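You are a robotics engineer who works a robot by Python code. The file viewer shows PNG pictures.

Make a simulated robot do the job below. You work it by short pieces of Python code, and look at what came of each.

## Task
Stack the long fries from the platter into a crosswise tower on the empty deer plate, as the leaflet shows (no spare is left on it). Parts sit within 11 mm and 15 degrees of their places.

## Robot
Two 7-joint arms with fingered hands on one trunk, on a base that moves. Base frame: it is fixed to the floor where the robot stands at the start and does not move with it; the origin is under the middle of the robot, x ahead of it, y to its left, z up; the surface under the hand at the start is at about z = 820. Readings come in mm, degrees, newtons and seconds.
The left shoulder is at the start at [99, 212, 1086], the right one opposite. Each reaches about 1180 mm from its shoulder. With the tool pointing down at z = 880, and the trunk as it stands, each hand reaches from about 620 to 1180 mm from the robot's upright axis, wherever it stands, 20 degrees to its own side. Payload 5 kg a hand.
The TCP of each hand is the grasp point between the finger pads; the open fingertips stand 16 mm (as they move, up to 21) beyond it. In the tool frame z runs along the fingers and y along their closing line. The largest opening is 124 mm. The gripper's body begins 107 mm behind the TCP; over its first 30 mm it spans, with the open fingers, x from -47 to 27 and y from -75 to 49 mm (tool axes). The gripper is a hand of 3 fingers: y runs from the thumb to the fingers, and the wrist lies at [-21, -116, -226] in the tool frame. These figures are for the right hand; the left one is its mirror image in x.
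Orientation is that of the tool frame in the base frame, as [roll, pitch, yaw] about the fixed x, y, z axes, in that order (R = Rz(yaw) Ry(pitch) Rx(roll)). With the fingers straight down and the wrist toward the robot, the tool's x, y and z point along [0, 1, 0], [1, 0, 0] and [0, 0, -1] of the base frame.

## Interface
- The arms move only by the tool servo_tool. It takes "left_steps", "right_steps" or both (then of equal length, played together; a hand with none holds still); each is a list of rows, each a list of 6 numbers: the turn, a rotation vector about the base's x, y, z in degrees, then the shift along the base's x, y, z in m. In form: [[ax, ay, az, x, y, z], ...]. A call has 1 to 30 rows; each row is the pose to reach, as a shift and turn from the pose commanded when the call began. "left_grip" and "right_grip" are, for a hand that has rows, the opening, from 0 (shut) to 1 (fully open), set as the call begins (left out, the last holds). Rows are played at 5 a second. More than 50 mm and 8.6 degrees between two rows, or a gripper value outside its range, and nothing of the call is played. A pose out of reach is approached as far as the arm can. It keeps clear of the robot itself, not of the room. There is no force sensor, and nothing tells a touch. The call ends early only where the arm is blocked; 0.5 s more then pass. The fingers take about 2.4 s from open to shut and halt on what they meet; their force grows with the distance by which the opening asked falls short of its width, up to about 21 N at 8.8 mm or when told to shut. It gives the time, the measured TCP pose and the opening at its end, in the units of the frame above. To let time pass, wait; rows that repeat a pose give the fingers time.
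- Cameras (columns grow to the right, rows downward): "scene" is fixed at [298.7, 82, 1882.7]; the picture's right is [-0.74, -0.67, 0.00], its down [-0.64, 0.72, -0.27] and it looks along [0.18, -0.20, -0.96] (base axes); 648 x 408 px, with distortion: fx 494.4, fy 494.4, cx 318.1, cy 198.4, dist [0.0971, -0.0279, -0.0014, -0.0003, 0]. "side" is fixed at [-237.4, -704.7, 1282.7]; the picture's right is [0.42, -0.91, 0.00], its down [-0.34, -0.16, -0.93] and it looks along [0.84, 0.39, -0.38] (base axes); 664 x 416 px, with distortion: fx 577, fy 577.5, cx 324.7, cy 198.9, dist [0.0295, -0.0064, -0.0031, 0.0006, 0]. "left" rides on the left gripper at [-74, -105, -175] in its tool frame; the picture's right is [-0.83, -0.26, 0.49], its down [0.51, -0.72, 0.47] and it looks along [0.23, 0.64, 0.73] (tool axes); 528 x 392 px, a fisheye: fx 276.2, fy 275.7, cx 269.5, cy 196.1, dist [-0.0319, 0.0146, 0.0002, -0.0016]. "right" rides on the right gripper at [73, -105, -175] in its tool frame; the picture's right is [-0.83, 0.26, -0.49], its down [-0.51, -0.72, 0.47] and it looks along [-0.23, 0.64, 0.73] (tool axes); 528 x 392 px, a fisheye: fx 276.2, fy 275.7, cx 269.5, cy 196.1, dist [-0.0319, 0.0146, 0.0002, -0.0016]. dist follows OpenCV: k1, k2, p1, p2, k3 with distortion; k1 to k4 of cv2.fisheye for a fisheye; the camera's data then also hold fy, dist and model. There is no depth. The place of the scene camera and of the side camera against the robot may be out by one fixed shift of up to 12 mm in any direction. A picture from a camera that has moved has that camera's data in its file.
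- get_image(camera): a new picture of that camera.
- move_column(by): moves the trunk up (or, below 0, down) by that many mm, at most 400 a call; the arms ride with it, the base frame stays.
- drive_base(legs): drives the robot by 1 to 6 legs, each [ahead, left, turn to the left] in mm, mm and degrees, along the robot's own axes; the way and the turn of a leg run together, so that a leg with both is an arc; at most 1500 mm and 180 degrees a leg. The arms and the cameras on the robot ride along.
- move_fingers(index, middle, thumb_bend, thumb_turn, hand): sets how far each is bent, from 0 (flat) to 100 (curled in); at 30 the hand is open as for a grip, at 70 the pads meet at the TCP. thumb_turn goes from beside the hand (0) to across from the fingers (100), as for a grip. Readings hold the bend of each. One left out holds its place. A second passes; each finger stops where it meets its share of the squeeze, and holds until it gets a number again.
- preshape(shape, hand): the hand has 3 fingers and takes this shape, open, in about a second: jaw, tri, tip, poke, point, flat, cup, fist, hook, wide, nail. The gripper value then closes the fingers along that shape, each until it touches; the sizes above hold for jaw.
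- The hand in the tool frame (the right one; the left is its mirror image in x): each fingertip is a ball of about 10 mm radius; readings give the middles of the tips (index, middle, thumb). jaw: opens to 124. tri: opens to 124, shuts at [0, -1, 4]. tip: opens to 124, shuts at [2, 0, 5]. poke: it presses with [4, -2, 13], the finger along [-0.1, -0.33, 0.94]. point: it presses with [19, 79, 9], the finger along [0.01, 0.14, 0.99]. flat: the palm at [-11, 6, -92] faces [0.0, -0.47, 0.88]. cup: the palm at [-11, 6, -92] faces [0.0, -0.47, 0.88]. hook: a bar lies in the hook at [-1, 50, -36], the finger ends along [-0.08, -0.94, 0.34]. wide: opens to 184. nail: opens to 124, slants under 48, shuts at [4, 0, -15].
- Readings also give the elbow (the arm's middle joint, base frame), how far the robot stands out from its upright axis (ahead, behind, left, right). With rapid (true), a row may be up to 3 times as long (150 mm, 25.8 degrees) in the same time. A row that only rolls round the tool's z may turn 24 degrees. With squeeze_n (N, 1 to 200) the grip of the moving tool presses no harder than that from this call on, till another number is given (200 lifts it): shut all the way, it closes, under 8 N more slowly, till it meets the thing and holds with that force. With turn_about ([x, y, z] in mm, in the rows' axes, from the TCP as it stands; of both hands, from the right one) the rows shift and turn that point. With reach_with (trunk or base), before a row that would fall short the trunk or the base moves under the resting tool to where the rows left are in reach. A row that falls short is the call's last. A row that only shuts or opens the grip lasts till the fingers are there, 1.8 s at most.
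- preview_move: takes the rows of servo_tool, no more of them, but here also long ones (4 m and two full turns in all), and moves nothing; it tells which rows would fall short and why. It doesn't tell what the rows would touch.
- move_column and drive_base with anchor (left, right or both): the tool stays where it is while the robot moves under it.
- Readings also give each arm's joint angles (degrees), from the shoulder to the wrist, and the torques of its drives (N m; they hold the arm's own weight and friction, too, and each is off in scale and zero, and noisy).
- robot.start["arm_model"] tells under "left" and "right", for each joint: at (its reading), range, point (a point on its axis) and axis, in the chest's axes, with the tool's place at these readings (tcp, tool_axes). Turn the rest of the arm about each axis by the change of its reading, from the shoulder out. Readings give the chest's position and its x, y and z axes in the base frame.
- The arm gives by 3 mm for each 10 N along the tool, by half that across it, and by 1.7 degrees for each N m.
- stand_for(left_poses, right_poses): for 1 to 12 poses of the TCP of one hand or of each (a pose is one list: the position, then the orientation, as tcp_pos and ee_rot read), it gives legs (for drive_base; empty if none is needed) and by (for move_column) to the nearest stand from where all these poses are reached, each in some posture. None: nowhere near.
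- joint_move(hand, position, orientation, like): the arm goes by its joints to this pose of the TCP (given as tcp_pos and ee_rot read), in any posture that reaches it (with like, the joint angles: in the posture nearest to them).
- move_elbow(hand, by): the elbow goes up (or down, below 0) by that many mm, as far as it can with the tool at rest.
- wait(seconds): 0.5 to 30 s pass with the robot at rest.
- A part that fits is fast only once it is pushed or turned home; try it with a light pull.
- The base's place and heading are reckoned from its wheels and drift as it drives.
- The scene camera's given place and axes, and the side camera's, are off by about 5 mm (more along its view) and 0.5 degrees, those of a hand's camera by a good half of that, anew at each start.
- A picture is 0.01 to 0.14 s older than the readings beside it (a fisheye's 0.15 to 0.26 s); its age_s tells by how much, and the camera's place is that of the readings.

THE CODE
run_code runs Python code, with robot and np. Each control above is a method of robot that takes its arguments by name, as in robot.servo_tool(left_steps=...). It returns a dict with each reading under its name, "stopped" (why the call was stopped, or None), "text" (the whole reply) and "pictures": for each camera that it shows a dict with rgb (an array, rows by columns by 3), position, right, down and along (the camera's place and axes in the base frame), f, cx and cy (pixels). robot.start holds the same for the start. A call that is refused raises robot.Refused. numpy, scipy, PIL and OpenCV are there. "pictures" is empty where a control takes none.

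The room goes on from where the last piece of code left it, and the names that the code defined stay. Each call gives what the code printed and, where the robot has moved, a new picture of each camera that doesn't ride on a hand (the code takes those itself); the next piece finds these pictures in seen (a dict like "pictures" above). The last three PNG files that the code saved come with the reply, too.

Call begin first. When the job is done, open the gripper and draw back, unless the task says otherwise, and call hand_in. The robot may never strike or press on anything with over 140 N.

Request:
begin()

```text
The code runs in /workdir/runs/start0.
clock: 0.0
left_tcp_pos: [662.0, 116.9, 1149.0]
left_ee_rot: [-179.9, 0.0, 90.0]
left_gripper_width: 123.7
left_shape: jaw
left_bend: [30.0, 30.0, 30.0, 97.0]
left_fingertips: [[-8.8, 71.2, 3.8], [15.2, 71.1, 4.8], [0.2, -72.4, 1.0]]
left_joint angles: [126.4, 38.7, -49.6, 117.8, 70.4, -115.2, 64.5]
left_joint torques: [35.92, 1.64, 13.64, -3.26, -1.22, 0.42, 0.08]
left_elbow: [488.6, 487.2, 1112.5]
right_tcp_pos: [598.1, -330.4, 1106.4]
right_ee_rot: [180.0, 0.0, 89.9]
right_gripper_width: 123.7
right_shape: jaw
right_bend: [30.0, 30.0, 30.0, 97.0]
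right_fingertips: [[8.8, 70.5, 3.9], [-15.8, 71.8, 5.5], [-0.3, -72.1, 1.8]]
right_joint angles: [35.5, 118.1, 22.0, 127.0, 97.5, -62.1, 49.4]
right_joint torques: [10.34, 17.45, 10.63, -13.48, -0.61, 1.16, 0.03]
right_elbow: [132.7, -624.9, 1322.7]
trunk travel left (down, up): [-275.0, 288.0]
robot x, y, heading: [1.7, -0.8, -0.1]
stands out: [758.0, 297.0, 582.0, 724.0]
chest position: [83.8, 0.2, 1097.9]
chest axes: [[0.8074, 0.0, -0.59], [0.0, 1.0, 0.0], [0.59, 0.0, 0.8074]]
at 0 s; pictures: scene, side
```

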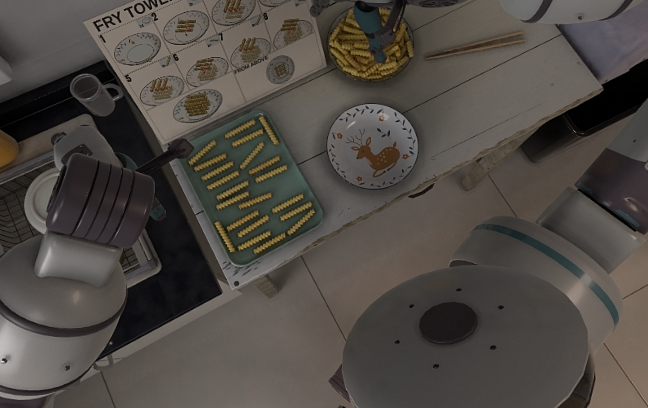

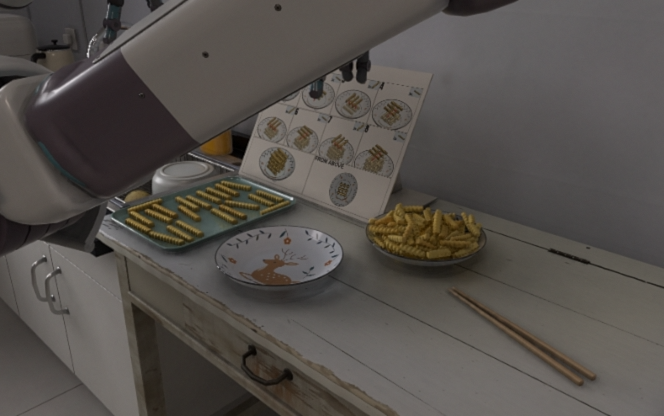

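```python
from PIL import Image
import cv2
print(robot.start.keys())
def save(name, rgb, s=1, crop=None):
    im=Image.fromarray(np.asarray(rgb).astype(np.uint8))
    if crop: im=im.crop(crop)
    if s!=1: im=im.resize((int(im.width*s),int(im.height*s)),Image.LANCZOS)
    im.save(name)
L=robot.get_image(camera='left');R=robot.get_image(camera='right')
print(L['text']); print(L.keys())
for k,v in L['pictures']['left'].items():
    if k!='rgb': print(k,v)
save('l.png',L['pictures']['left']['rgb'],2)
save('r.png',R['pictures']['right']['rgb'],2)
save('s.png',robot.start['pictures']['scene']['rgb'],3,(60,0,440,300))
print(robot.start['arm_model'])
```

```text
dict_keys(['stopped', 'text', 'clock', 'left_tcp_pos', 'left_ee_rot', 'left_gripper_width', 'left_shape', 'left_bend', 'left_fingertips', 'left_joint angles', 'left_joint torques', 'left_elbow', 'right_tcp_pos', 'right_ee_rot', 'right_gripper_width', 'right_shape', 'right_bend', 'right_fingertips', 'right_joint angles', 'right_joint torques', 'right_elbow', 'trunk travel left (down, up)', 'robot x, y, heading', 'stands out', 'chest position', 'chest axes', 'pictures', 'arm_model'])
taken
dict_keys(['stopped', 'text', 'taken', 'pictures'])
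position [ 557.7   43.7 1325.7]
right [-0.2617 -0.8301 -0.4923]
down [-0.7217  0.5069 -0.4713]
along [ 0.6408  0.2319 -0.7318]
f 276.2
cx 269.5
cy 196.1
fy 275.7
dist [-0.0319  0.0146  0.0002 -0.0016]
model fisheye
age_s 0.222
{'left': {'at': [126.37, 38.68, -49.58, 117.79, 70.35, -115.17, 64.53], 'range': [[-66.0, 170.0], [-23.0, 147.0], [-147.0, 147.0], [2.0, 144.0], [-164.0, 164.0], [-115.0, 115.0], [-172.0, 172.0]], 'point': [[20.0, 127.9, 0.0], [20.0, 211.7, 0.0], [110.2, 301.4, 66.4], [320.7, 489.4, 250.3], [299.0, 383.8, 348.5], [210.7, 138.5, 497.4], [263.3, 138.5, 481.5]], 'axis': [[0.0, -1.0, 0.0], [-0.5929, 0.0, 0.8052], [-0.6286, -0.625, -0.4629], [0.7778, -0.5061, -0.3728], [0.2941, 0.8171, -0.4958], [-0.2616, -0.43, -0.8641], [-0.9571, -0.0001, 0.2898]], 'slides': [False, False, False, False, False, False, False], 'tcp': [437.2, 117.1, 383.6], 'tool_axes': [[-0.0001, 1.0, 0.0], [0.8075, 0.0001, 0.5899], [0.5899, 0.0001, -0.8075]]}, 'right': {'at': [35.55, 118.11, 22.0, 126.95, 97.5, -62.11, 49.39], 'range': [[-66.0, 170.0], [-23.0, 147.0], [-147.0, 147.0], [2.0, 144.0], [-164.0, 164.0], [-115.0, 115.0], [-172.0, 172.0]], 'point': [[20.0, -128.0, 0.0], [20.0, -211.7, 0.0], [-19.3, -338.3, 55.0], [-90.9, -627.4, 212.4], [0.2, -554.0, 299.5], [184.6, -352.5, 424.2], [237.2, -352.4, 408.3]], 'axis': [[0.0, -1.0, 0.0], [-0.8136, 0.0, -0.5814], [-0.2739, -0.8821, 0.3833], [-0.7803, 0.4368, 0.4476], [0.614, 0.6713, 0.4152], [0.22, -0.6507, 0.7267], [0.9572, 0.0003, -0.2894]], 'slides': [False, False, False, False, False, False, False], 'tcp': [411.1, -331.0, 310.5], 'tool_axes': [[-0.0004, 1.0, -0.0002], [0.8072, 0.0004, 0.5903], [0.5903, 0.0001, -0.8072]]}}
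at 0 s; pictures: l.png, r.png, s.png
```

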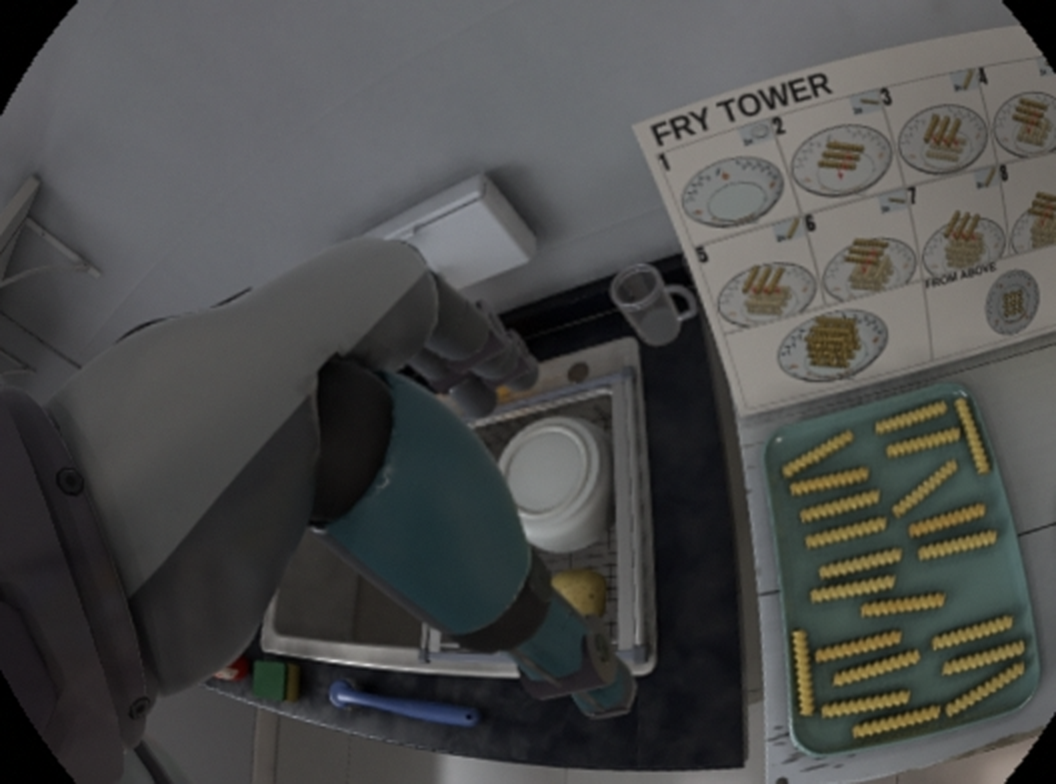

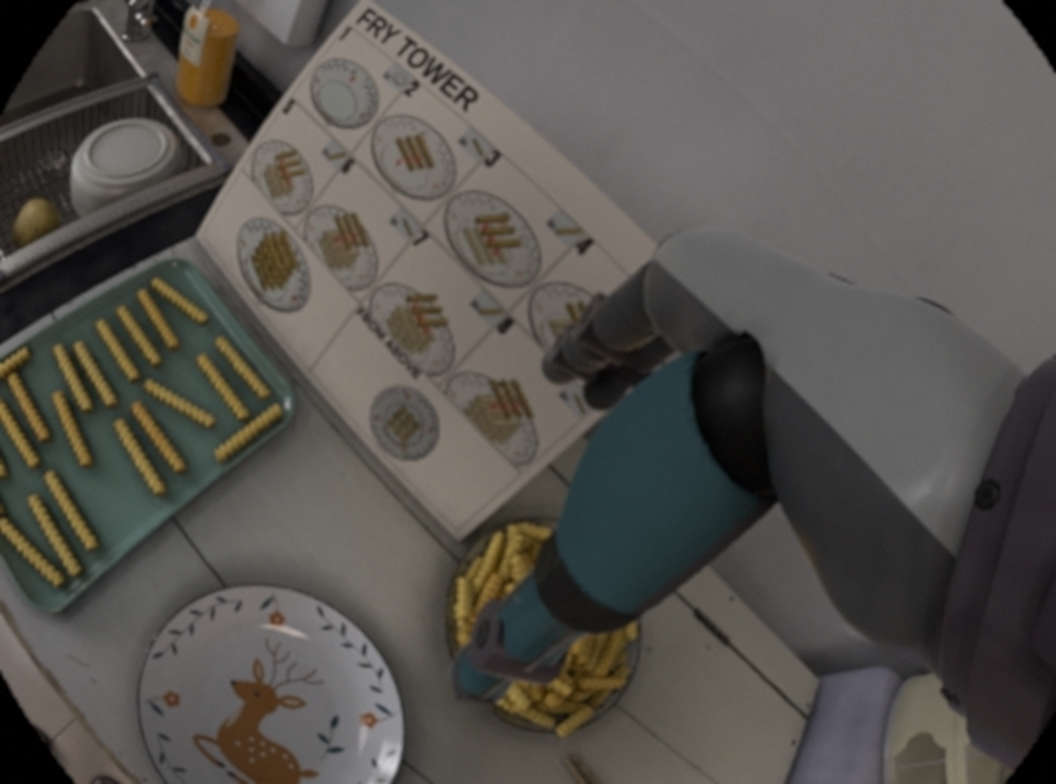

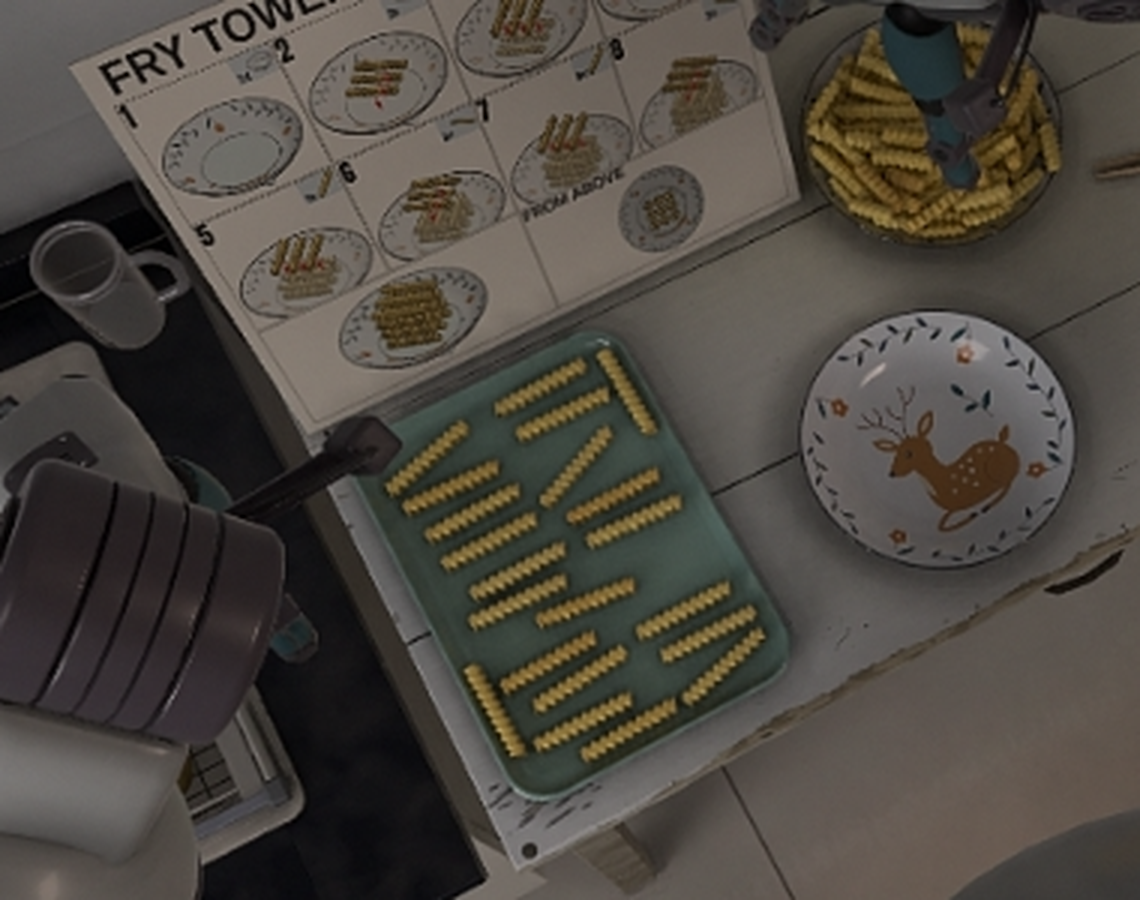

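```python
from scipy.spatial.transform import Rotation as Rot
def camR(c): 
    M=np.array([c['right'],c['down'],c['along']],float)
    u,s,vt=np.linalg.svd(M); return (u@vt)   # rows: cam axes
def Kd(c):
    K=np.array([[c['f'],0,c['cx']],[0,c.get('fy',c['f']),c['cy']],[0,0,1]],float)
    return K,np.array(c['dist'],float)
def rays(c,px):
    px=np.array(px,float).reshape(-1,1,2);K,d=Kd(c)
    if c.get('model')=='fisheye': n=cv2.fisheye.undistortPoints(px,K,d.reshape(4,1))
    else: n=cv2.undistortPoints(px,K,d)
    n=n.reshape(-1,2); v=np.c_[n,np.ones(len(n))]@camR(c)
    return v/np.linalg.norm(v,axis=1,keepdims=True)
def onz(c,px,z):
    v=rays(c,px);p=np.array(c['position'],float)
    return p+v*((z-p[2])/v[:,2])[:,None]
def proj(c,P):
    P=np.array(P,float).reshape(-1,3);q=(P-np.array(c['position'],float))@camR(c).T
    K,d=Kd(c)
    if c.get('model')=='fisheye':
        r=np.hypot(q[:,0],q[:,1]);th=np.arctan2(r,q[:,2])
        td=th*(1+d[0]*th**2+d[1]*th**4+d[2]*th**6+d[3]*th**8)
        s=td/np.maximum(r,1e-9)
        return np.c_[K[0,0]*q[:,0]*s+K[0,2],K[1,1]*q[:,1]*s+K[1,2]]
    return cv2.projectPoints(q.reshape(-1,1,3),np.zeros(3),np.zeros(3),K,d)[0].reshape(-1,2)
def tri(obs):
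    A=np.zeros((3,3));b=np.zeros(3)
    for c,px in obs:
        v=rays(c,[px])[0];M=np.eye(3)-np.outer(v,v);A+=M;b+=M@np.array(c['position'],float)
    P=np.linalg.solve(A,b)
    return P,[np.round(proj(c,P)[0]-px,1) for c,px in obs]
np.set_printoptions(precision=1,suppress=True,linewidth=160)
S0=robot.start['pictures']['scene'];D0=robot.start['pictures']['side']
L0=L['pictures']['left'];R0=R['pictures']['right']
print({k:v for k,v in S0.items() if k!='rgb'})
print('plate',onz(S0,[[372.5,146],[327,146],[418,146]],845))
print('tray',onz(S0,[[176,156],[262,108],[326,220],[236,269]],835))
print('leaflet bottom',onz(S0,[[163,144],[327,66]],822))
print('table front',onz(S0,[[232,290],[602,90]],820))
print('leaflet TL',tri([(S0,(83,22)),(L0,(316,62)),(R0,(183,0))]))
print('leaflet BR',tri([(S0,(327,66)),(D0,(374,222)),(R0,(229,268))]))
print('bowl',onz(S0,[[371,40]],860))
def ortho(c,x0,x1,y0,y1,z,s=2):
    # picture: up=+x, right=-y
    xs=np.arange(x1,x0,-1/s);ys=np.arange(y1,y0,-1/s)
    Y,X=np.meshgrid(ys,xs);P=np.c_[X.ravel(),Y.ravel(),np.full(X.size,z)]
    uv=proj(c,P).astype(np.float32).reshape(X.shape+(2,))
    return cv2.remap(np.asarray(c['rgb']).astype(np.uint8),uv[...,0],uv[...,1],cv2.INTER_CUBIC)
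save('o.png',ortho(S0,200,1000,-800,300,825,1))
```

```text
{'position': array([ 298.7,   82. , 1882.7]), 'right': array([-0.7, -0.7,  0. ]), 'down': array([-0.6,  0.7, -0.3]), 'along': array([ 0.2, -0.2, -1. ]), 'f': 494.4, 'cx': 318.1, 'cy': 198.4, 'fy': 494.4, 'dist': array([ 0.1, -0. , -0. , -0. ,  0. ]), 'model': 'radial', 'age_s': 0.104}
plate [[ 485.9 -308.5  845. ]
 [ 561.8 -240.4  845. ]
 [ 410.2 -376.1  845. ]]
tray [[ 798.9    1.1  835. ]
 [ 738.3 -212.9  835. ]
 [ 451.4 -113.5  835. ]
 [ 522.    92.5  835. ]]
leaflet bottom [[ 847.7   -0.5  822. ]
 [ 703.5 -399.9  822. ]]
table front [[ 500.3  129.6  820. ]
 [ 186.4 -771.6  820. ]]
leaflet TL (array([ 969.4,  -38.8, 1090. ]), [array([1.1, 6.9]), array([-0.7, -1.5]), array([ 4.9, -0.8])])
leaflet BR (array([ 689.5, -379.9,  840.7]), [array([-1.1,  5.1]), array([ 1.3, -1.6]), array([4.6, 0.1])])
bowl [[ 657.1 -501.2  860. ]]
at 0 s; pictures: o.png
```

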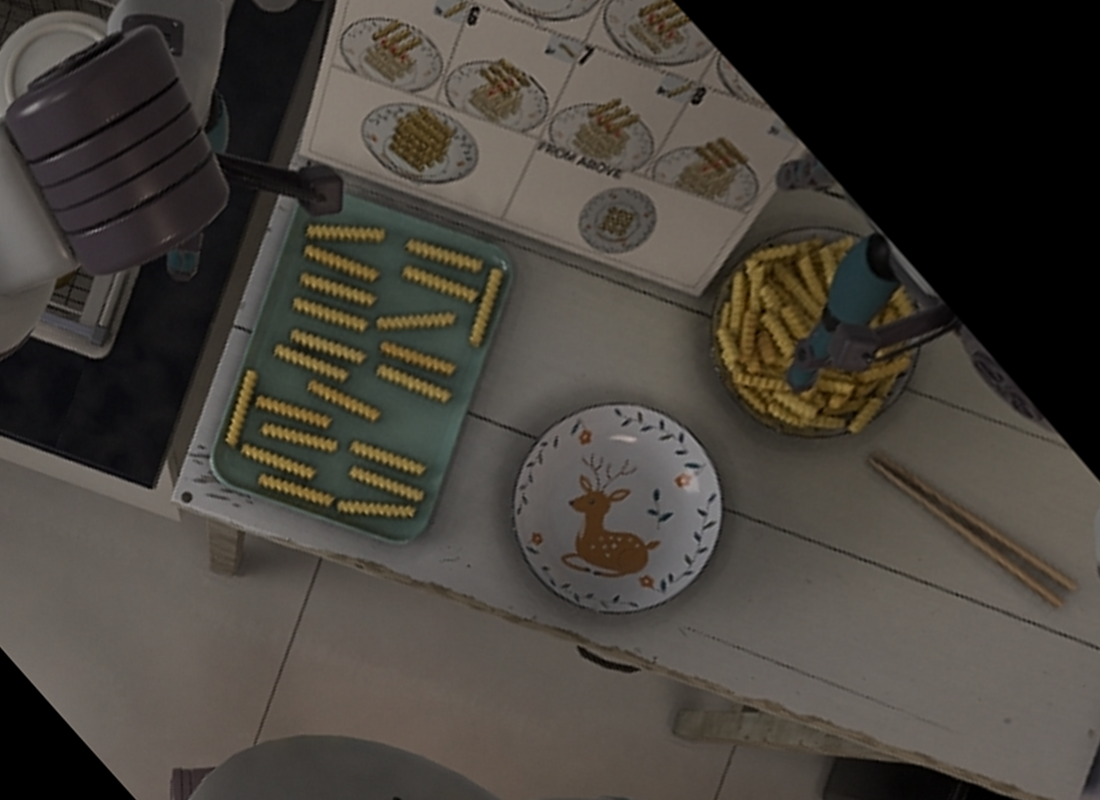

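```python
AM=robot.start['arm_model']
def fk_chest(hand,q,pts=False):
    m=AM[hand];Rm=np.eye(3);t=np.zeros(3);P=[]
    for i in range(7):
        a=np.array(m['axis'][i]);a=a/np.linalg.norm(a);p=np.array(m['point'][i])
        P.append(Rm@p+t)
        Ri=Rot.from_rotvec(a*np.radians(q[i]-m['at'][i])).as_matrix()
        t=Rm@(p-Ri@p)+t;Rm=Rm@Ri
    T=Rm@np.array(m['tcp'])+t;A=Rm@np.array(m['tool_axes']).T
    return (T,A,np.array(P)) if pts else (T,A)
st=robot.start
CA=np.array(st['chest axes']).T;CP=np.array(st['chest position'])
for h in ['left','right']:
    T,A=fk_chest(h,st[h+'_joint angles']);print(CA@T+CP,Rot.from_matrix(CA@A).as_euler('xyz',degrees=True))
def pose(x,y,z,yaw): return [x,y,z,180,0,yaw]
for hand in ['right','left']:
  for yaws in [(71,161),(71,-19)]:
    P=[pose(x,y,z,w) for (x,y,z) in [(486,-308,835),(486,-308,960),(760,-40,835),(490,-70,835),(540,40,835),(740,-150,835)] for w in yaws]
    r=robot.stand_for(**{hand+'_poses':P});print(hand,yaws,r['text'])
```

```text
[ 662.9  117.5 1149.7] [-180.    -0.1   90. ]
[ 598.7 -330.5 1105.3] [-180.    -0.    90.1]
right (71, 161) legs: [[-75.0, 0.0, 0.0]]
by: 0.0
right (71, -19) legs: [[-75.0, 75.0, 0.0]]
by: 0.0
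left (71, 161) legs: [[0.0, -75.0, 0.0]]
by: 100.0
left (71, -19) legs: []
by: 0.0
at 0 s; pictures: scene, side
```

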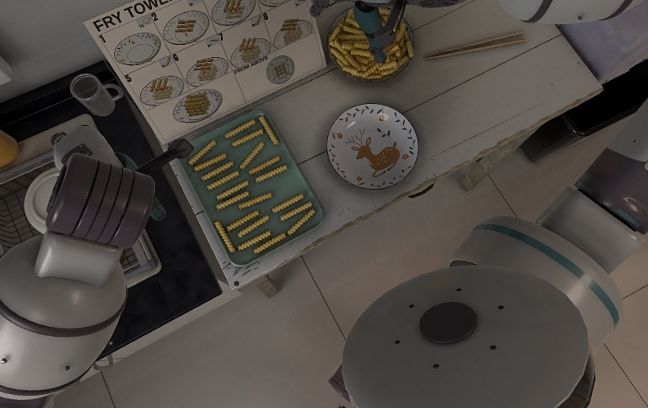

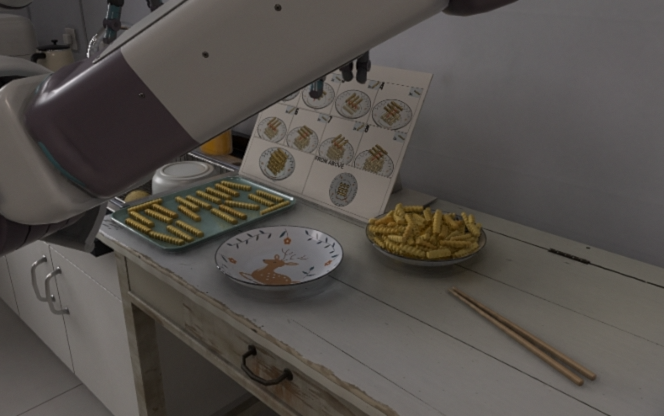

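```python
ST={'r':dict(st)}
def upd(r):
    if 'right_tcp_pos' in r: ST['r']=r
    return r
def Rm(e): return Rot.from_euler('xyz',e,degrees=True).as_matrix()
def cur(h): return np.array(ST['r'][h+'_tcp_pos'],float),Rm(ST['r'][h+'_ee_rot'])
def Rdown(yaw): return Rm([180,0,yaw])
def mkrows(p0,R0_,wps,mm=40,deg=7):
    rows=[];pa,Ra=p0,R0_
    for w in wps:
        p,Rb=np.array(w[0],float),w[1]; m=w[2] if len(w)>2 else mm
        rv=Rot.from_matrix(Rb@Ra.T).as_rotvec()
        n=max(1,int(np.ceil(max(np.linalg.norm(p-pa)/m,np.degrees(np.linalg.norm(rv))/deg))))
        for i in range(1,n+1):
            Ri=Rot.from_rotvec(rv*i/n).as_matrix()@Ra;pi=pa+(p-pa)*i/n
            rows.append((pi,Ri))
        pa,Ra=p,Rb
    return rows
def rel(rows,p0,R0_):
    return [list(map(float,np.r_[np.degrees(Rot.from_matrix(Ri@R0_.T).as_rotvec()),(pi-p0)/1000])) for pi,Ri in rows]
def preview(h,wps):
    p0,R0_=cur(h);rows=mkrows(p0,R0_,wps,150,25)
    return robot.preview_move(**{h+'_steps':rel(rows,p0,R0_)})
for p,y in [((600,-330,1000),71),((600,-330,950),71),((680,-200,1000),71),((486,-308,900),71),((486,-308,900),161),((486,-308,900),-19),((490,-70,900),71)]:
    print(p,y,preview('right',[(p,Rdown(y))])['text'])
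```

```text
(600, -330, 1000) 71 every row is in reach
right fingertips at the last pose, as now bent (base frame): [[670.0, -345.0, 996.0], [663.0, -369.0, 995.0], [532.0, -307.0, 998.0]]
(600, -330, 950) 71 every row is in reach
right fingertips at the last pose, as now bent (base frame): [[670.0, -345.0, 946.0], [663.0, -369.0, 945.0], [532.0, -307.0, 948.0]]
(680, -200, 1000) 71 every row is in reach
right fingertips at the last pose, as now bent (base frame): [[750.0, -215.0, 996.0], [743.0, -239.0, 995.0], [612.0, -177.0, 998.0]]
(486, -308, 900) 71 right hand would fall short: row 2 (row 2: joint 4 at its end (1 is at the shoulder); short by 97.0 mm and 7.0 degrees; the last pose is in reach with the trunk moved by 200.0 mm; with reach_with the robot looks for a place from which the rows are in reach)
right fingertips at the last pose, as now bent (base frame): [[556.0, -323.0, 896.0], [549.0, -347.0, 895.0], [418.0, -285.0, 898.0]]
(486, -308, 900) 161 every row is in reach
right fingertips at the last pose, as now bent (base frame): [[500.0, -239.0, 896.0], [524.0, -246.0, 895.0], [463.0, -377.0, 898.0]]
(486, -308, 900) -19 every row is in reach
right fingertips at the last pose, as now bent (base frame): [[471.0, -379.0, 896.0], [447.0, -372.0, 895.0], [509.0, -241.0, 898.0]]
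(490, -70, 900) 71 right hand would fall short: row 2, 3 (row 2: joint 4 at its end (1 is at the shoulder); short by 50.0 mm and 3.0 degrees; the last pose is in reach with the trunk moved by 150.0 mm; with reach_with the robot looks for a place from which the rows are in reach)
right fingertips at the last pose, as now bent (base frame): [[560.0, -85.0, 896.0], [553.0, -109.0, 895.0], [422.0, -47.0, 898.0]]
at 0 s; pictures: scene, side
```

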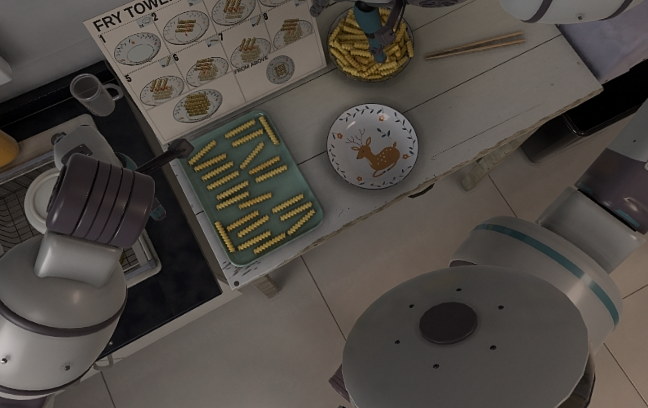

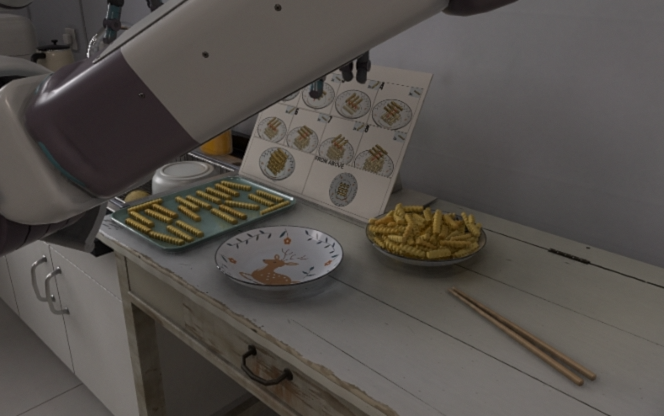

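```python
CMD={h:cur(h) for h in ['left','right']}
def go(h,wps,mm=40,deg=7,grip=None,hold=0,quiet=False,**kw):
    p0,R0_=CMD[h];rows=mkrows(p0,R0_,wps,mm,deg);rows+= [rows[-1]]*hold
    while rows:
        ch,rows=rows[:30],rows[30:]
        a={h+'_steps':rel(ch,*CMD[h])}
        if grip is not None: a[h+'_grip']=float(grip)
        r=upd(robot.servo_tool(**a,**kw))
        CMD[h]=ch[-1]
        p,Rr=cur(h);e=np.linalg.norm(p-ch[-1][0])
        if r['stopped'] or e>6:
            print('!! stopped',r['stopped'],'err',p-ch[-1][0]);print(r['text'][:600]);CMD[h]=cur(h)
            raise RuntimeError('move fell short')
    if not quiet: print(h,'at',p,np.array(r[h+'_ee_rot']),'err',p-CMD[h][0],'w',r[h+'_gripper_width'],'t',r['clock'])
    return r
def pic(cam):
    return robot.get_image(camera=cam)['pictures'][cam]
r=upd(robot.preshape(shape='nail',hand='right'));print(r['text'])
r=go('right',[((640,-320,950),Rdown(71))],grip=0.15,hold=3)
print(r['text'])
R1=pic('right');save('r.png',R1['rgb'],2)
```

```text
clock: 0.9
left_tcp_pos: [662.0, 116.8, 1149.1]
left_ee_rot: [-179.9, 0.0, 90.0]
left_gripper_width: 123.7
left_shape: jaw
left_bend: [30.0, 30.0, 30.0, 97.0]
left_fingertips: [[-8.8, 71.2, 3.8], [15.2, 71.1, 4.8], [0.2, -72.4, 1.0]]
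left_joint angles: [126.4, 38.7, -49.6, 117.8, 70.3, -115.2, 64.5]
left_joint torques: [34.91, 1.97, 13.31, -4.47, -1.2, 0.6, 0.3]
left_elbow: [488.6, 487.2, 1112.5]
right_tcp_pos: [598.0, -330.4, 1106.4]
right_ee_rot: [180.0, 0.0, 89.9]
right_gripper_width: 119.2
right_shape: nail
right_bend: [32.0, 90.0, 30.0, 97.0]
right_fingertips: [[1.1, 67.2, 4.4], [-12.5, -3.9, -50.9], [-0.3, -72.1, 1.8]]
right_joint angles: [35.6, 118.1, 22.0, 127.0, 97.5, -62.1, 49.4]
right_joint torques: [9.87, 17.37, 10.88, -13.49, -0.52, 1.12, 0.03]
right_elbow: [132.7, -624.9, 1322.7]
trunk travel left (down, up): [-275.0, 288.0]
robot x, y, heading: [1.7, -0.8, -0.1]
stands out: [758.0, 297.0, 582.0, 724.0]
chest position: [83.8, 0.2, 1097.9]
chest axes: [[0.8074, 0.0, -0.59], [0.0, 1.0, 0.0], [0.59, 0.0, 0.8074]]
right at [ 637.9 -321.5  952.5] [-179.8    0.    71.4] err [-2.1 -1.5  2.5] w 23.3 t 3.0
clock: 3.0
left_tcp_pos: [662.0, 116.9, 1149.0]
left_ee_rot: [-179.9, 0.0, 90.0]
left_gripper_width: 123.7
left_shape: jaw
left_bend: [30.0, 30.0, 30.0, 97.0]
left_fingertips: [[-8.8, 71.2, 3.8], [15.2, 71.1, 4.8], [0.2, -72.4, 1.0]]
left_joint angles: [126.4, 38.7, -49.6, 117.8, 70.4, -115.2, 64.5]
left_joint torques: [34.6, 2.08, 14.15, -2.53, -1.08, 0.63, 0.09]
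left_elbow: [488.6, 487.2, 1112.5]
right_tcp_pos: [637.9, -321.5, 952.5]
right_ee_rot: [-179.8, 0.0, 71.4]
right_gripper_width: 23.3
right_shape: nail
right_bend: [73.0, 93.0, 50.0, 100.0]
right_fingertips: [[5.1, 19.1, -14.7], [-12.6, -5.2, -57.5], [3.5, -22.9, -16.3]]
right_joint angles: [16.3, 126.5, 19.3, 131.8, 72.6, -56.7, 88.6]
right_joint torques: [14.78, 13.96, 10.0, -10.61, -0.93, 0.44, -0.01]
right_elbow: [230.8, -588.9, 1352.6]
right joints allow a turn about the tool's z of: [110.0, -240.0]
trunk travel left (down, up): [-275.0, 288.0]
robot x, y, heading: [1.7, -0.8, -0.1]
stands out: [758.0, 297.0, 582.0, 686.0]
chest position: [83.8, 0.2, 1097.9]
chest axes: [[0.8074, 0.0, -0.59], [0.0, 1.0, 0.0], [0.59, 0.0, 0.8074]]
at 3 s; pictures: scene, side, r.png
```

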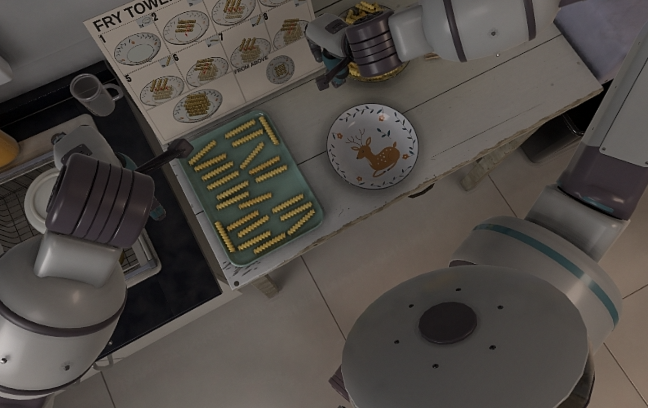

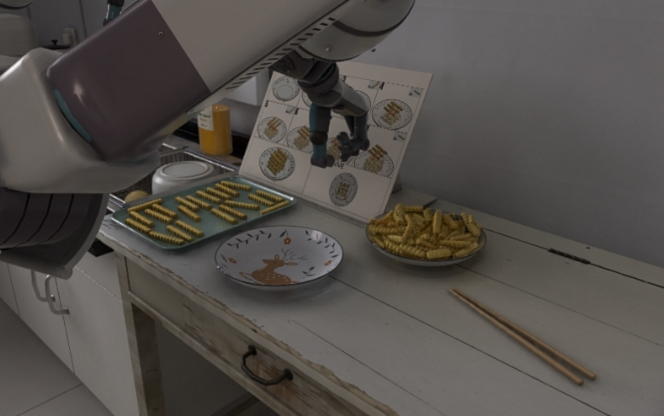

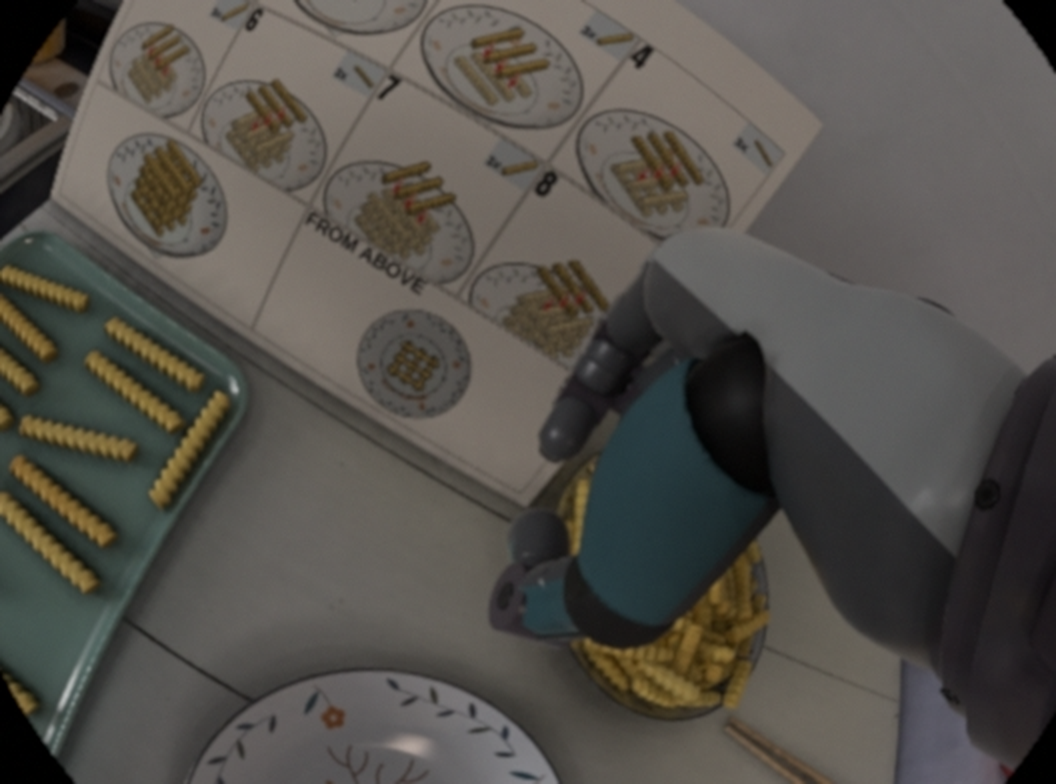

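```python
r=upd(robot.wait(seconds=1));print(cur('right')[0]-CMD['right'][0],r['right_ee_rot'])
R1=pic('right')
h2=lambda u,v,s=2:((u+.5)/s-.5,(v+.5)/s-.5)
BR,e=tri([(R1,h2(527,503)),(R0,h2(458,537)),(D0,(374,222))]);print(BR,e)
BL,e=tri([(R1,h2(50,197)),(R0,h2(196,234)),(L0,h2(738,416))]);print(BL,e)
TR,e=tri([(R1,h2(822,125)),(D0,(433,73))]);print(TR,e)
TL,e=tri([(R0,h2(366,-3)),(L0,h2(632,124))]);print(TL,e)
ex=(BR-BL);W=np.linalg.norm(ex);ex/=W;ey=((TR-BR)+(TL-BL))/2;H=np.linalg.norm(ey);ey-=ex*(ex@ey);ey/=np.linalg.norm(ey);nl=np.cross(ex,ey)
print(W,H,ex*100,ey*100,nl*100,np.degrees(np.arctan2(ex[1],ex[0])))
def leaf(c,u0,u1,v0,v1,s):
    U,V=np.meshgrid(np.arange(u0,u1,1/s),np.arange(v1,v0,-1/s));P=BL+U.reshape(-1,1)*ex+V.reshape(-1,1)*ey
    uv=proj(c,P).astype(np.float32).reshape(U.shape+(2,))
    return cv2.remap(np.asarray(c['rgb']).astype(np.uint8),uv[...,0],uv[...,1],cv2.INTER_CUBIC)
def bright(a,g=1.6): return np.clip(a.astype(float)*g,0,255).astype(np.uint8)
save('a.png',bright(leaf(R1,-10,W+10,-10,H+10,3)))
```

```text
[-2.1 -1.6  2.5] [-179.8, 0.0, 71.4]
[ 687.7 -375.1  835.6] [array([ 0.7, -0.9]), array([1.1, 0.2]), array([-1.6,  0.8])]
[823.4  13.6 834.2] [array([ 0.2, -1.4]), array([0.2, 0.6]), array([0. , 0.7])]
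[ 830.7 -432.5 1090.2] [array([ 1. , -1.3]), array([-0.1,  1.2])]
[ 954.7  -35.4 1094.5] [array([ 0.5, -0.5]), array([0.3, 0.7])]
411.7152148920007 296.52442574301085 [-33.  -94.4   0.3] [ 46.9 -16.1  86.8] [-81.9  28.8  49.6] -109.24377769750913
at 4 s; pictures: scene, side, a.png
```

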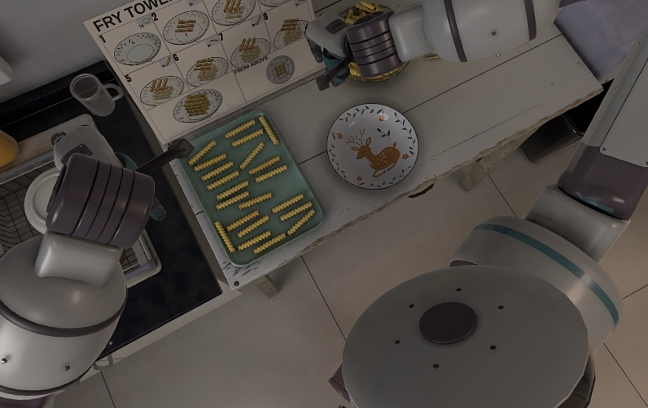

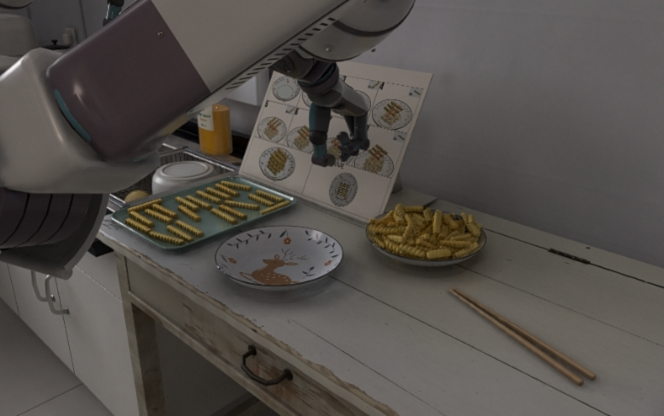

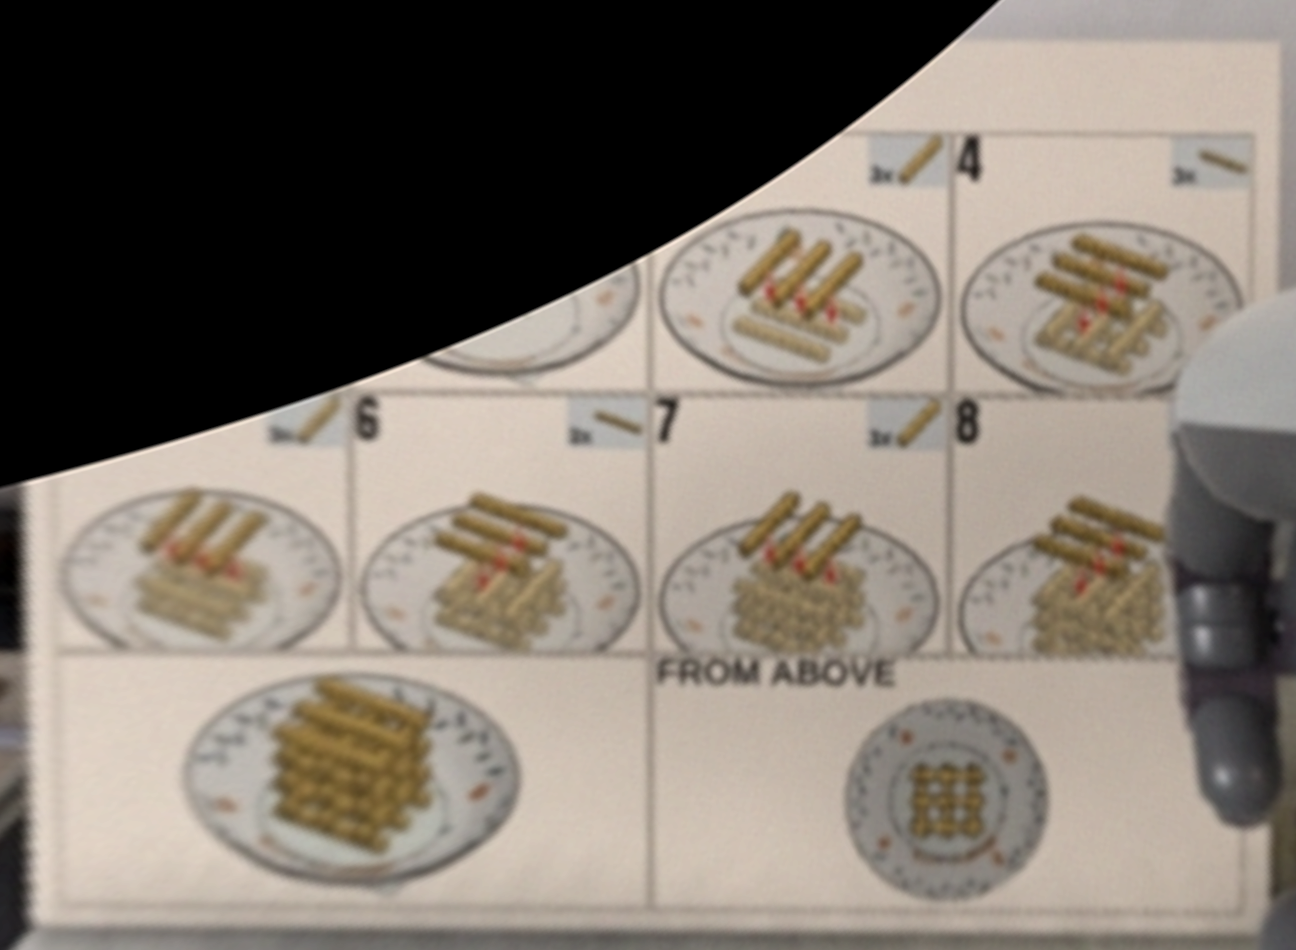

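```python
CMD['right']=cur('right')
r=go('right',[((672,-322,905),Rdown(71))],mm=20,hold=2)
R2=pic('right');save('a.png',bright(leaf(R2,255,355,0,90,10)))
r=go('right',[((690,-260,1000),Rdown(71)),((770,-170,1040),Rdown(71))],mm=30,hold=2)
R3=pic('right');save('b.png',bright(leaf(R3,-5,305,80,H+5,4)))
r=go('right',[((725,-170,930),Rdown(71))],mm=30,hold=2)
R4=pic('right');save('c.png',bright(leaf(R4,-5,305,0,180,4)))
```

```text
right at [ 672.7 -321.   902.5] [179.7   0.1  70.9] err [ 0.7  1.  -2.5] w 17.7 t 5.3
right at [ 771.5 -168.6 1038.7] [179.7   0.1  70.9] err [ 1.5  1.4 -1.3] w 17.7 t 7.8
right at [ 727.5 -169.4  927.1] [179.7   0.1  70.9] err [ 2.5  0.6 -2.9] w 17.7 t 9.3
at 9 s; pictures: scene, side, a.png, b.png, c.png
```

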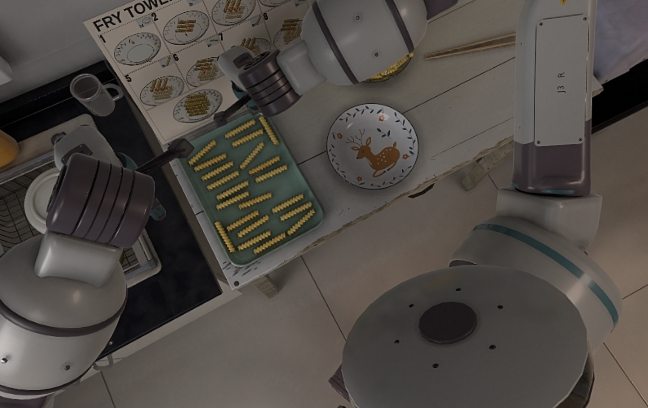

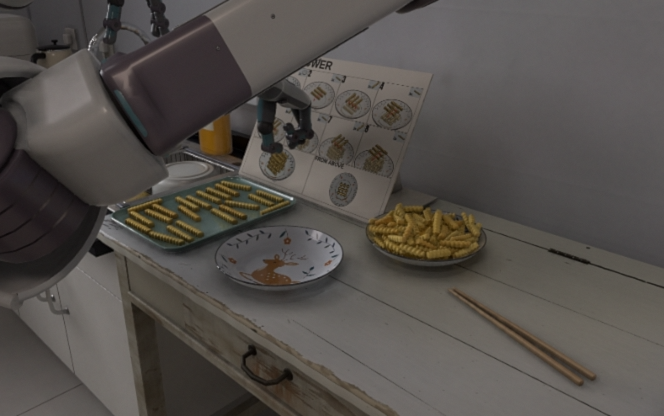

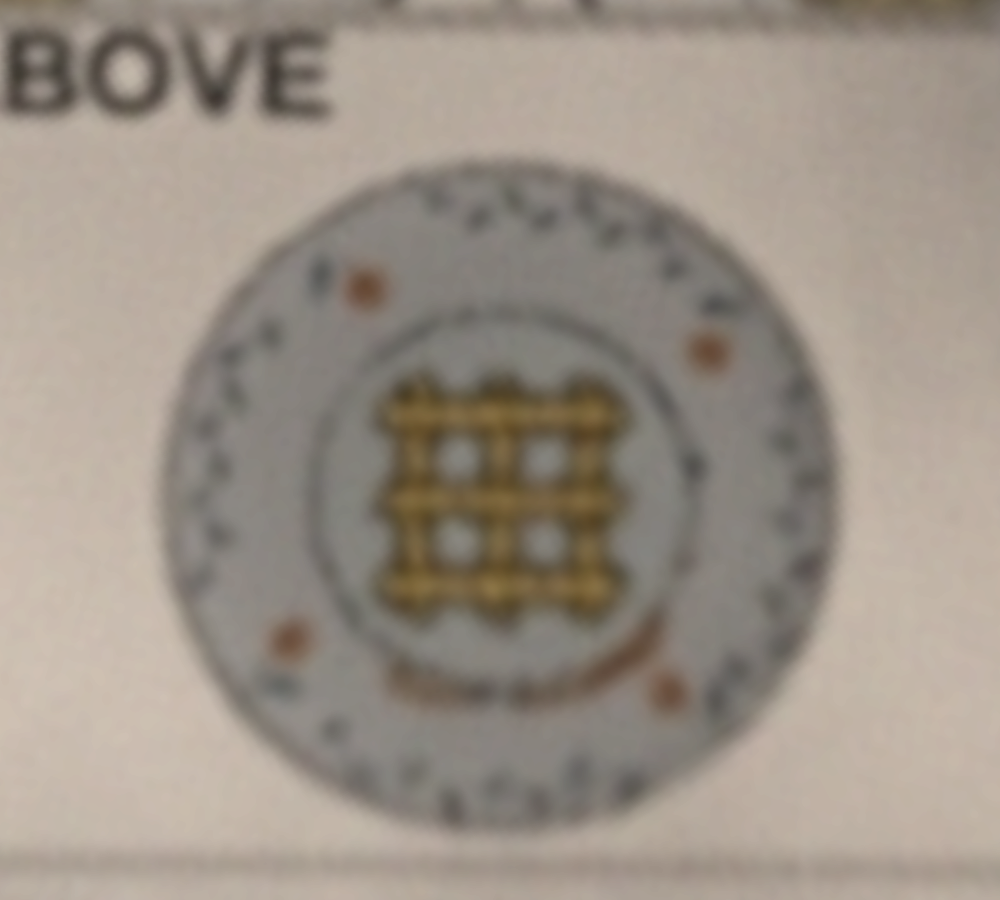

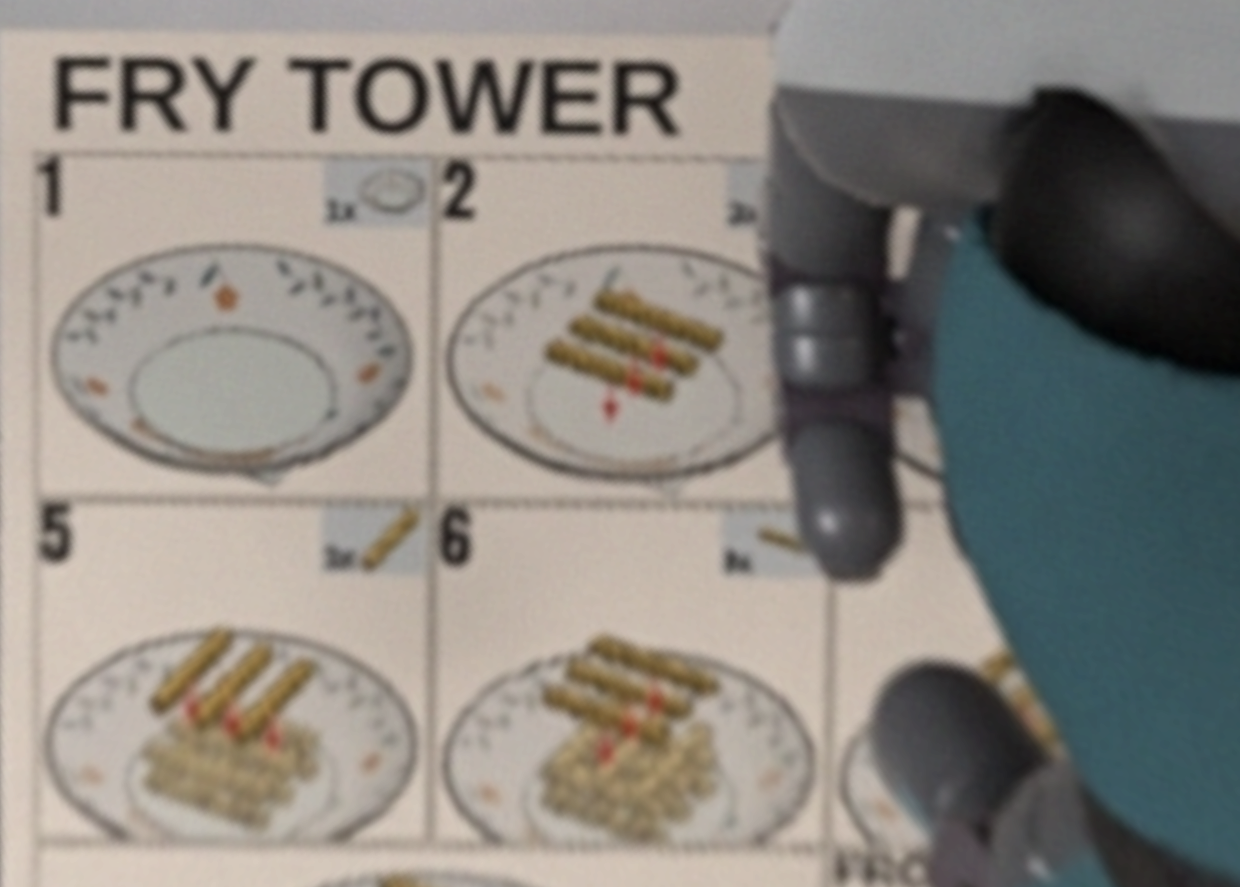

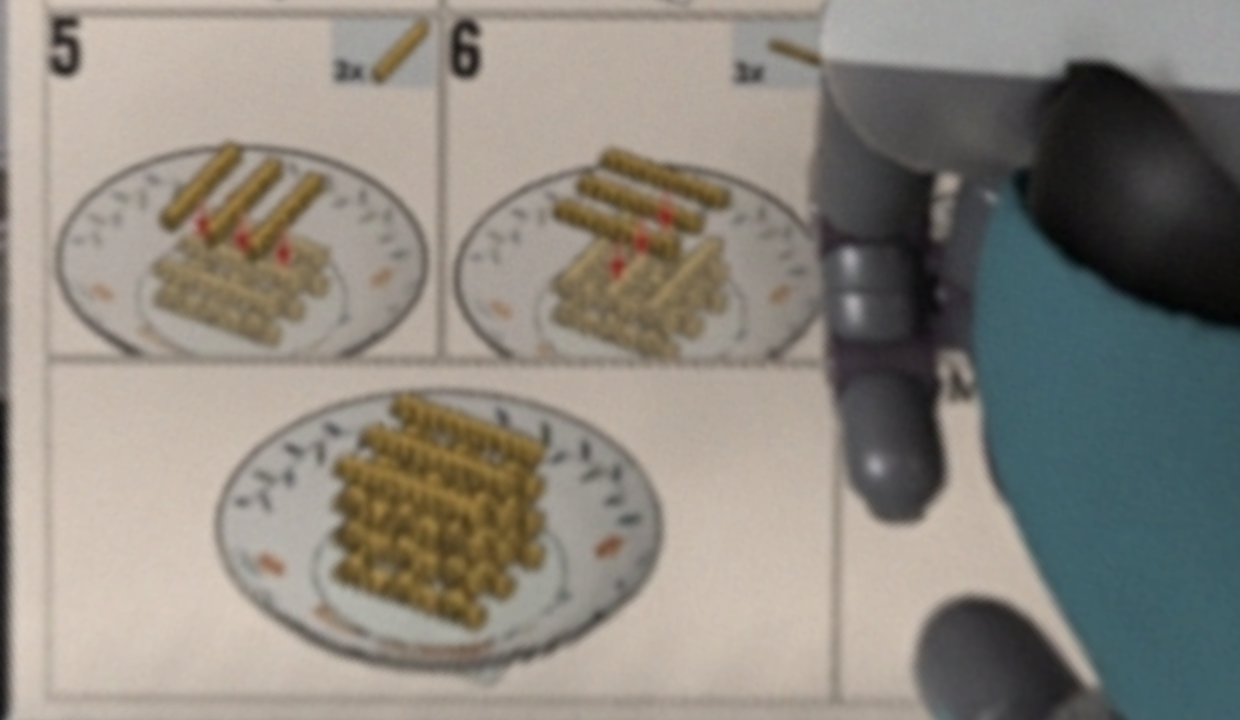

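```python
r=go('right',[((660,-230,1000),Rdown(71))],mm=30)
r=upd(robot.move_column(by=200));print(r['text'])
CMD={h:cur(h) for h in ['left','right']}
for p,y in [((486,-308,835),71),((486,-308,835),161),((490,-70,835),161),((540,40,835),161),((765,-45,835),161),((590,60,835),71),((690,-185,835),71),((450,-300,835),71)]:
    print(p,y,preview('right',[((p[0],p[1],1000),Rdown(y)),(p,Rdown(y))])['text'].split('\n')[0])
```

```text
right at [ 661.1 -231.   996.7] [179.7   0.1  70.9] err [ 1.1 -1.  -3.3] w 17.7 t 11.0
clock: 14.0
left_tcp_pos: [663.3, 118.1, 1347.9]
left_ee_rot: [-179.7, 0.1, 90.0]
left_gripper_width: 123.7
left_shape: jaw
left_bend: [30.0, 30.0, 30.0, 97.0]
left_fingertips: [[-8.8, 71.2, 3.8], [15.2, 71.1, 4.8], [0.2, -72.4, 1.0]]
left_joint angles: [110.9, 36.0, -47.8, 112.5, 65.7, -115.1, 59.4]
left_joint torques: [37.48, 0.85, 13.51, -2.11, -0.92, 0.46, 0.23]
left_elbow: [461.9, 473.2, 1295.2]
right_tcp_pos: [662.2, -229.4, 1196.3]
right_ee_rot: [179.8, -0.1, 70.9]
right_gripper_width: 17.7
right_shape: nail
right_bend: [72.0, 93.0, 50.0, 100.0]
right_fingertips: [[5.0, 18.8, -14.1], [-12.6, -5.2, -57.5], [2.7, -20.6, -16.1]]
right_joint angles: [-6.6, 138.3, 34.0, 123.0, 81.4, -58.7, 91.7]
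right_joint torques: [18.63, 8.86, 10.07, -12.98, -1.09, 0.37, 0.1]
right_elbow: [270.6, -513.3, 1589.6]
trunk travel left (down, up): [-475.0, 88.0]
robot x, y, heading: [1.8, -0.8, -0.1]
stands out: [759.0, 260.0, 564.0, 608.0]
chest position: [42.4, -0.4, 1292.4]
chest axes: [[0.9203, 0.0, -0.3913], [0.0, 1.0, 0.0], [0.3913, 0.0, 0.9203]]
(486, -308, 835) 71 right hand would fall short: row 2, 3, 4 (row 2: joint 4 at its end (1 is at the shoulder); short by 62.0 mm and 0.0 degrees; another posture of the arm reaches the last pose; with reach_with the robot looks for a place from which the rows are in reach)
(486, -308, 835) 161 every row is in reach
(490, -70, 835) 161 every row is in reach
(540, 40, 835) 161 every row is in reach
(765, -45, 835) 161 every row is in reach
(590, 60, 835) 71 right hand would fall short: row 3, 4, 5 (row 3: joint 1, 2 at its end (1 is at the shoulder); short by 99.0 mm and 0.0 degrees; another posture of the arm reaches the last pose; with reach_with the robot looks for a place from which the rows are in reach)
(690, -185, 835) 71 every row is in reach
(450, -300, 835) 71 right hand would fall short: row 2, 3, 4 (row 2: joint 4 at its end (1 is at the shoulder); short by 111.0 mm and 0.0 degrees; another posture of the arm reaches the last pose; with reach_with the robot looks for a place from which the rows are in reach)
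at 14 s; pictures: scene, side
```

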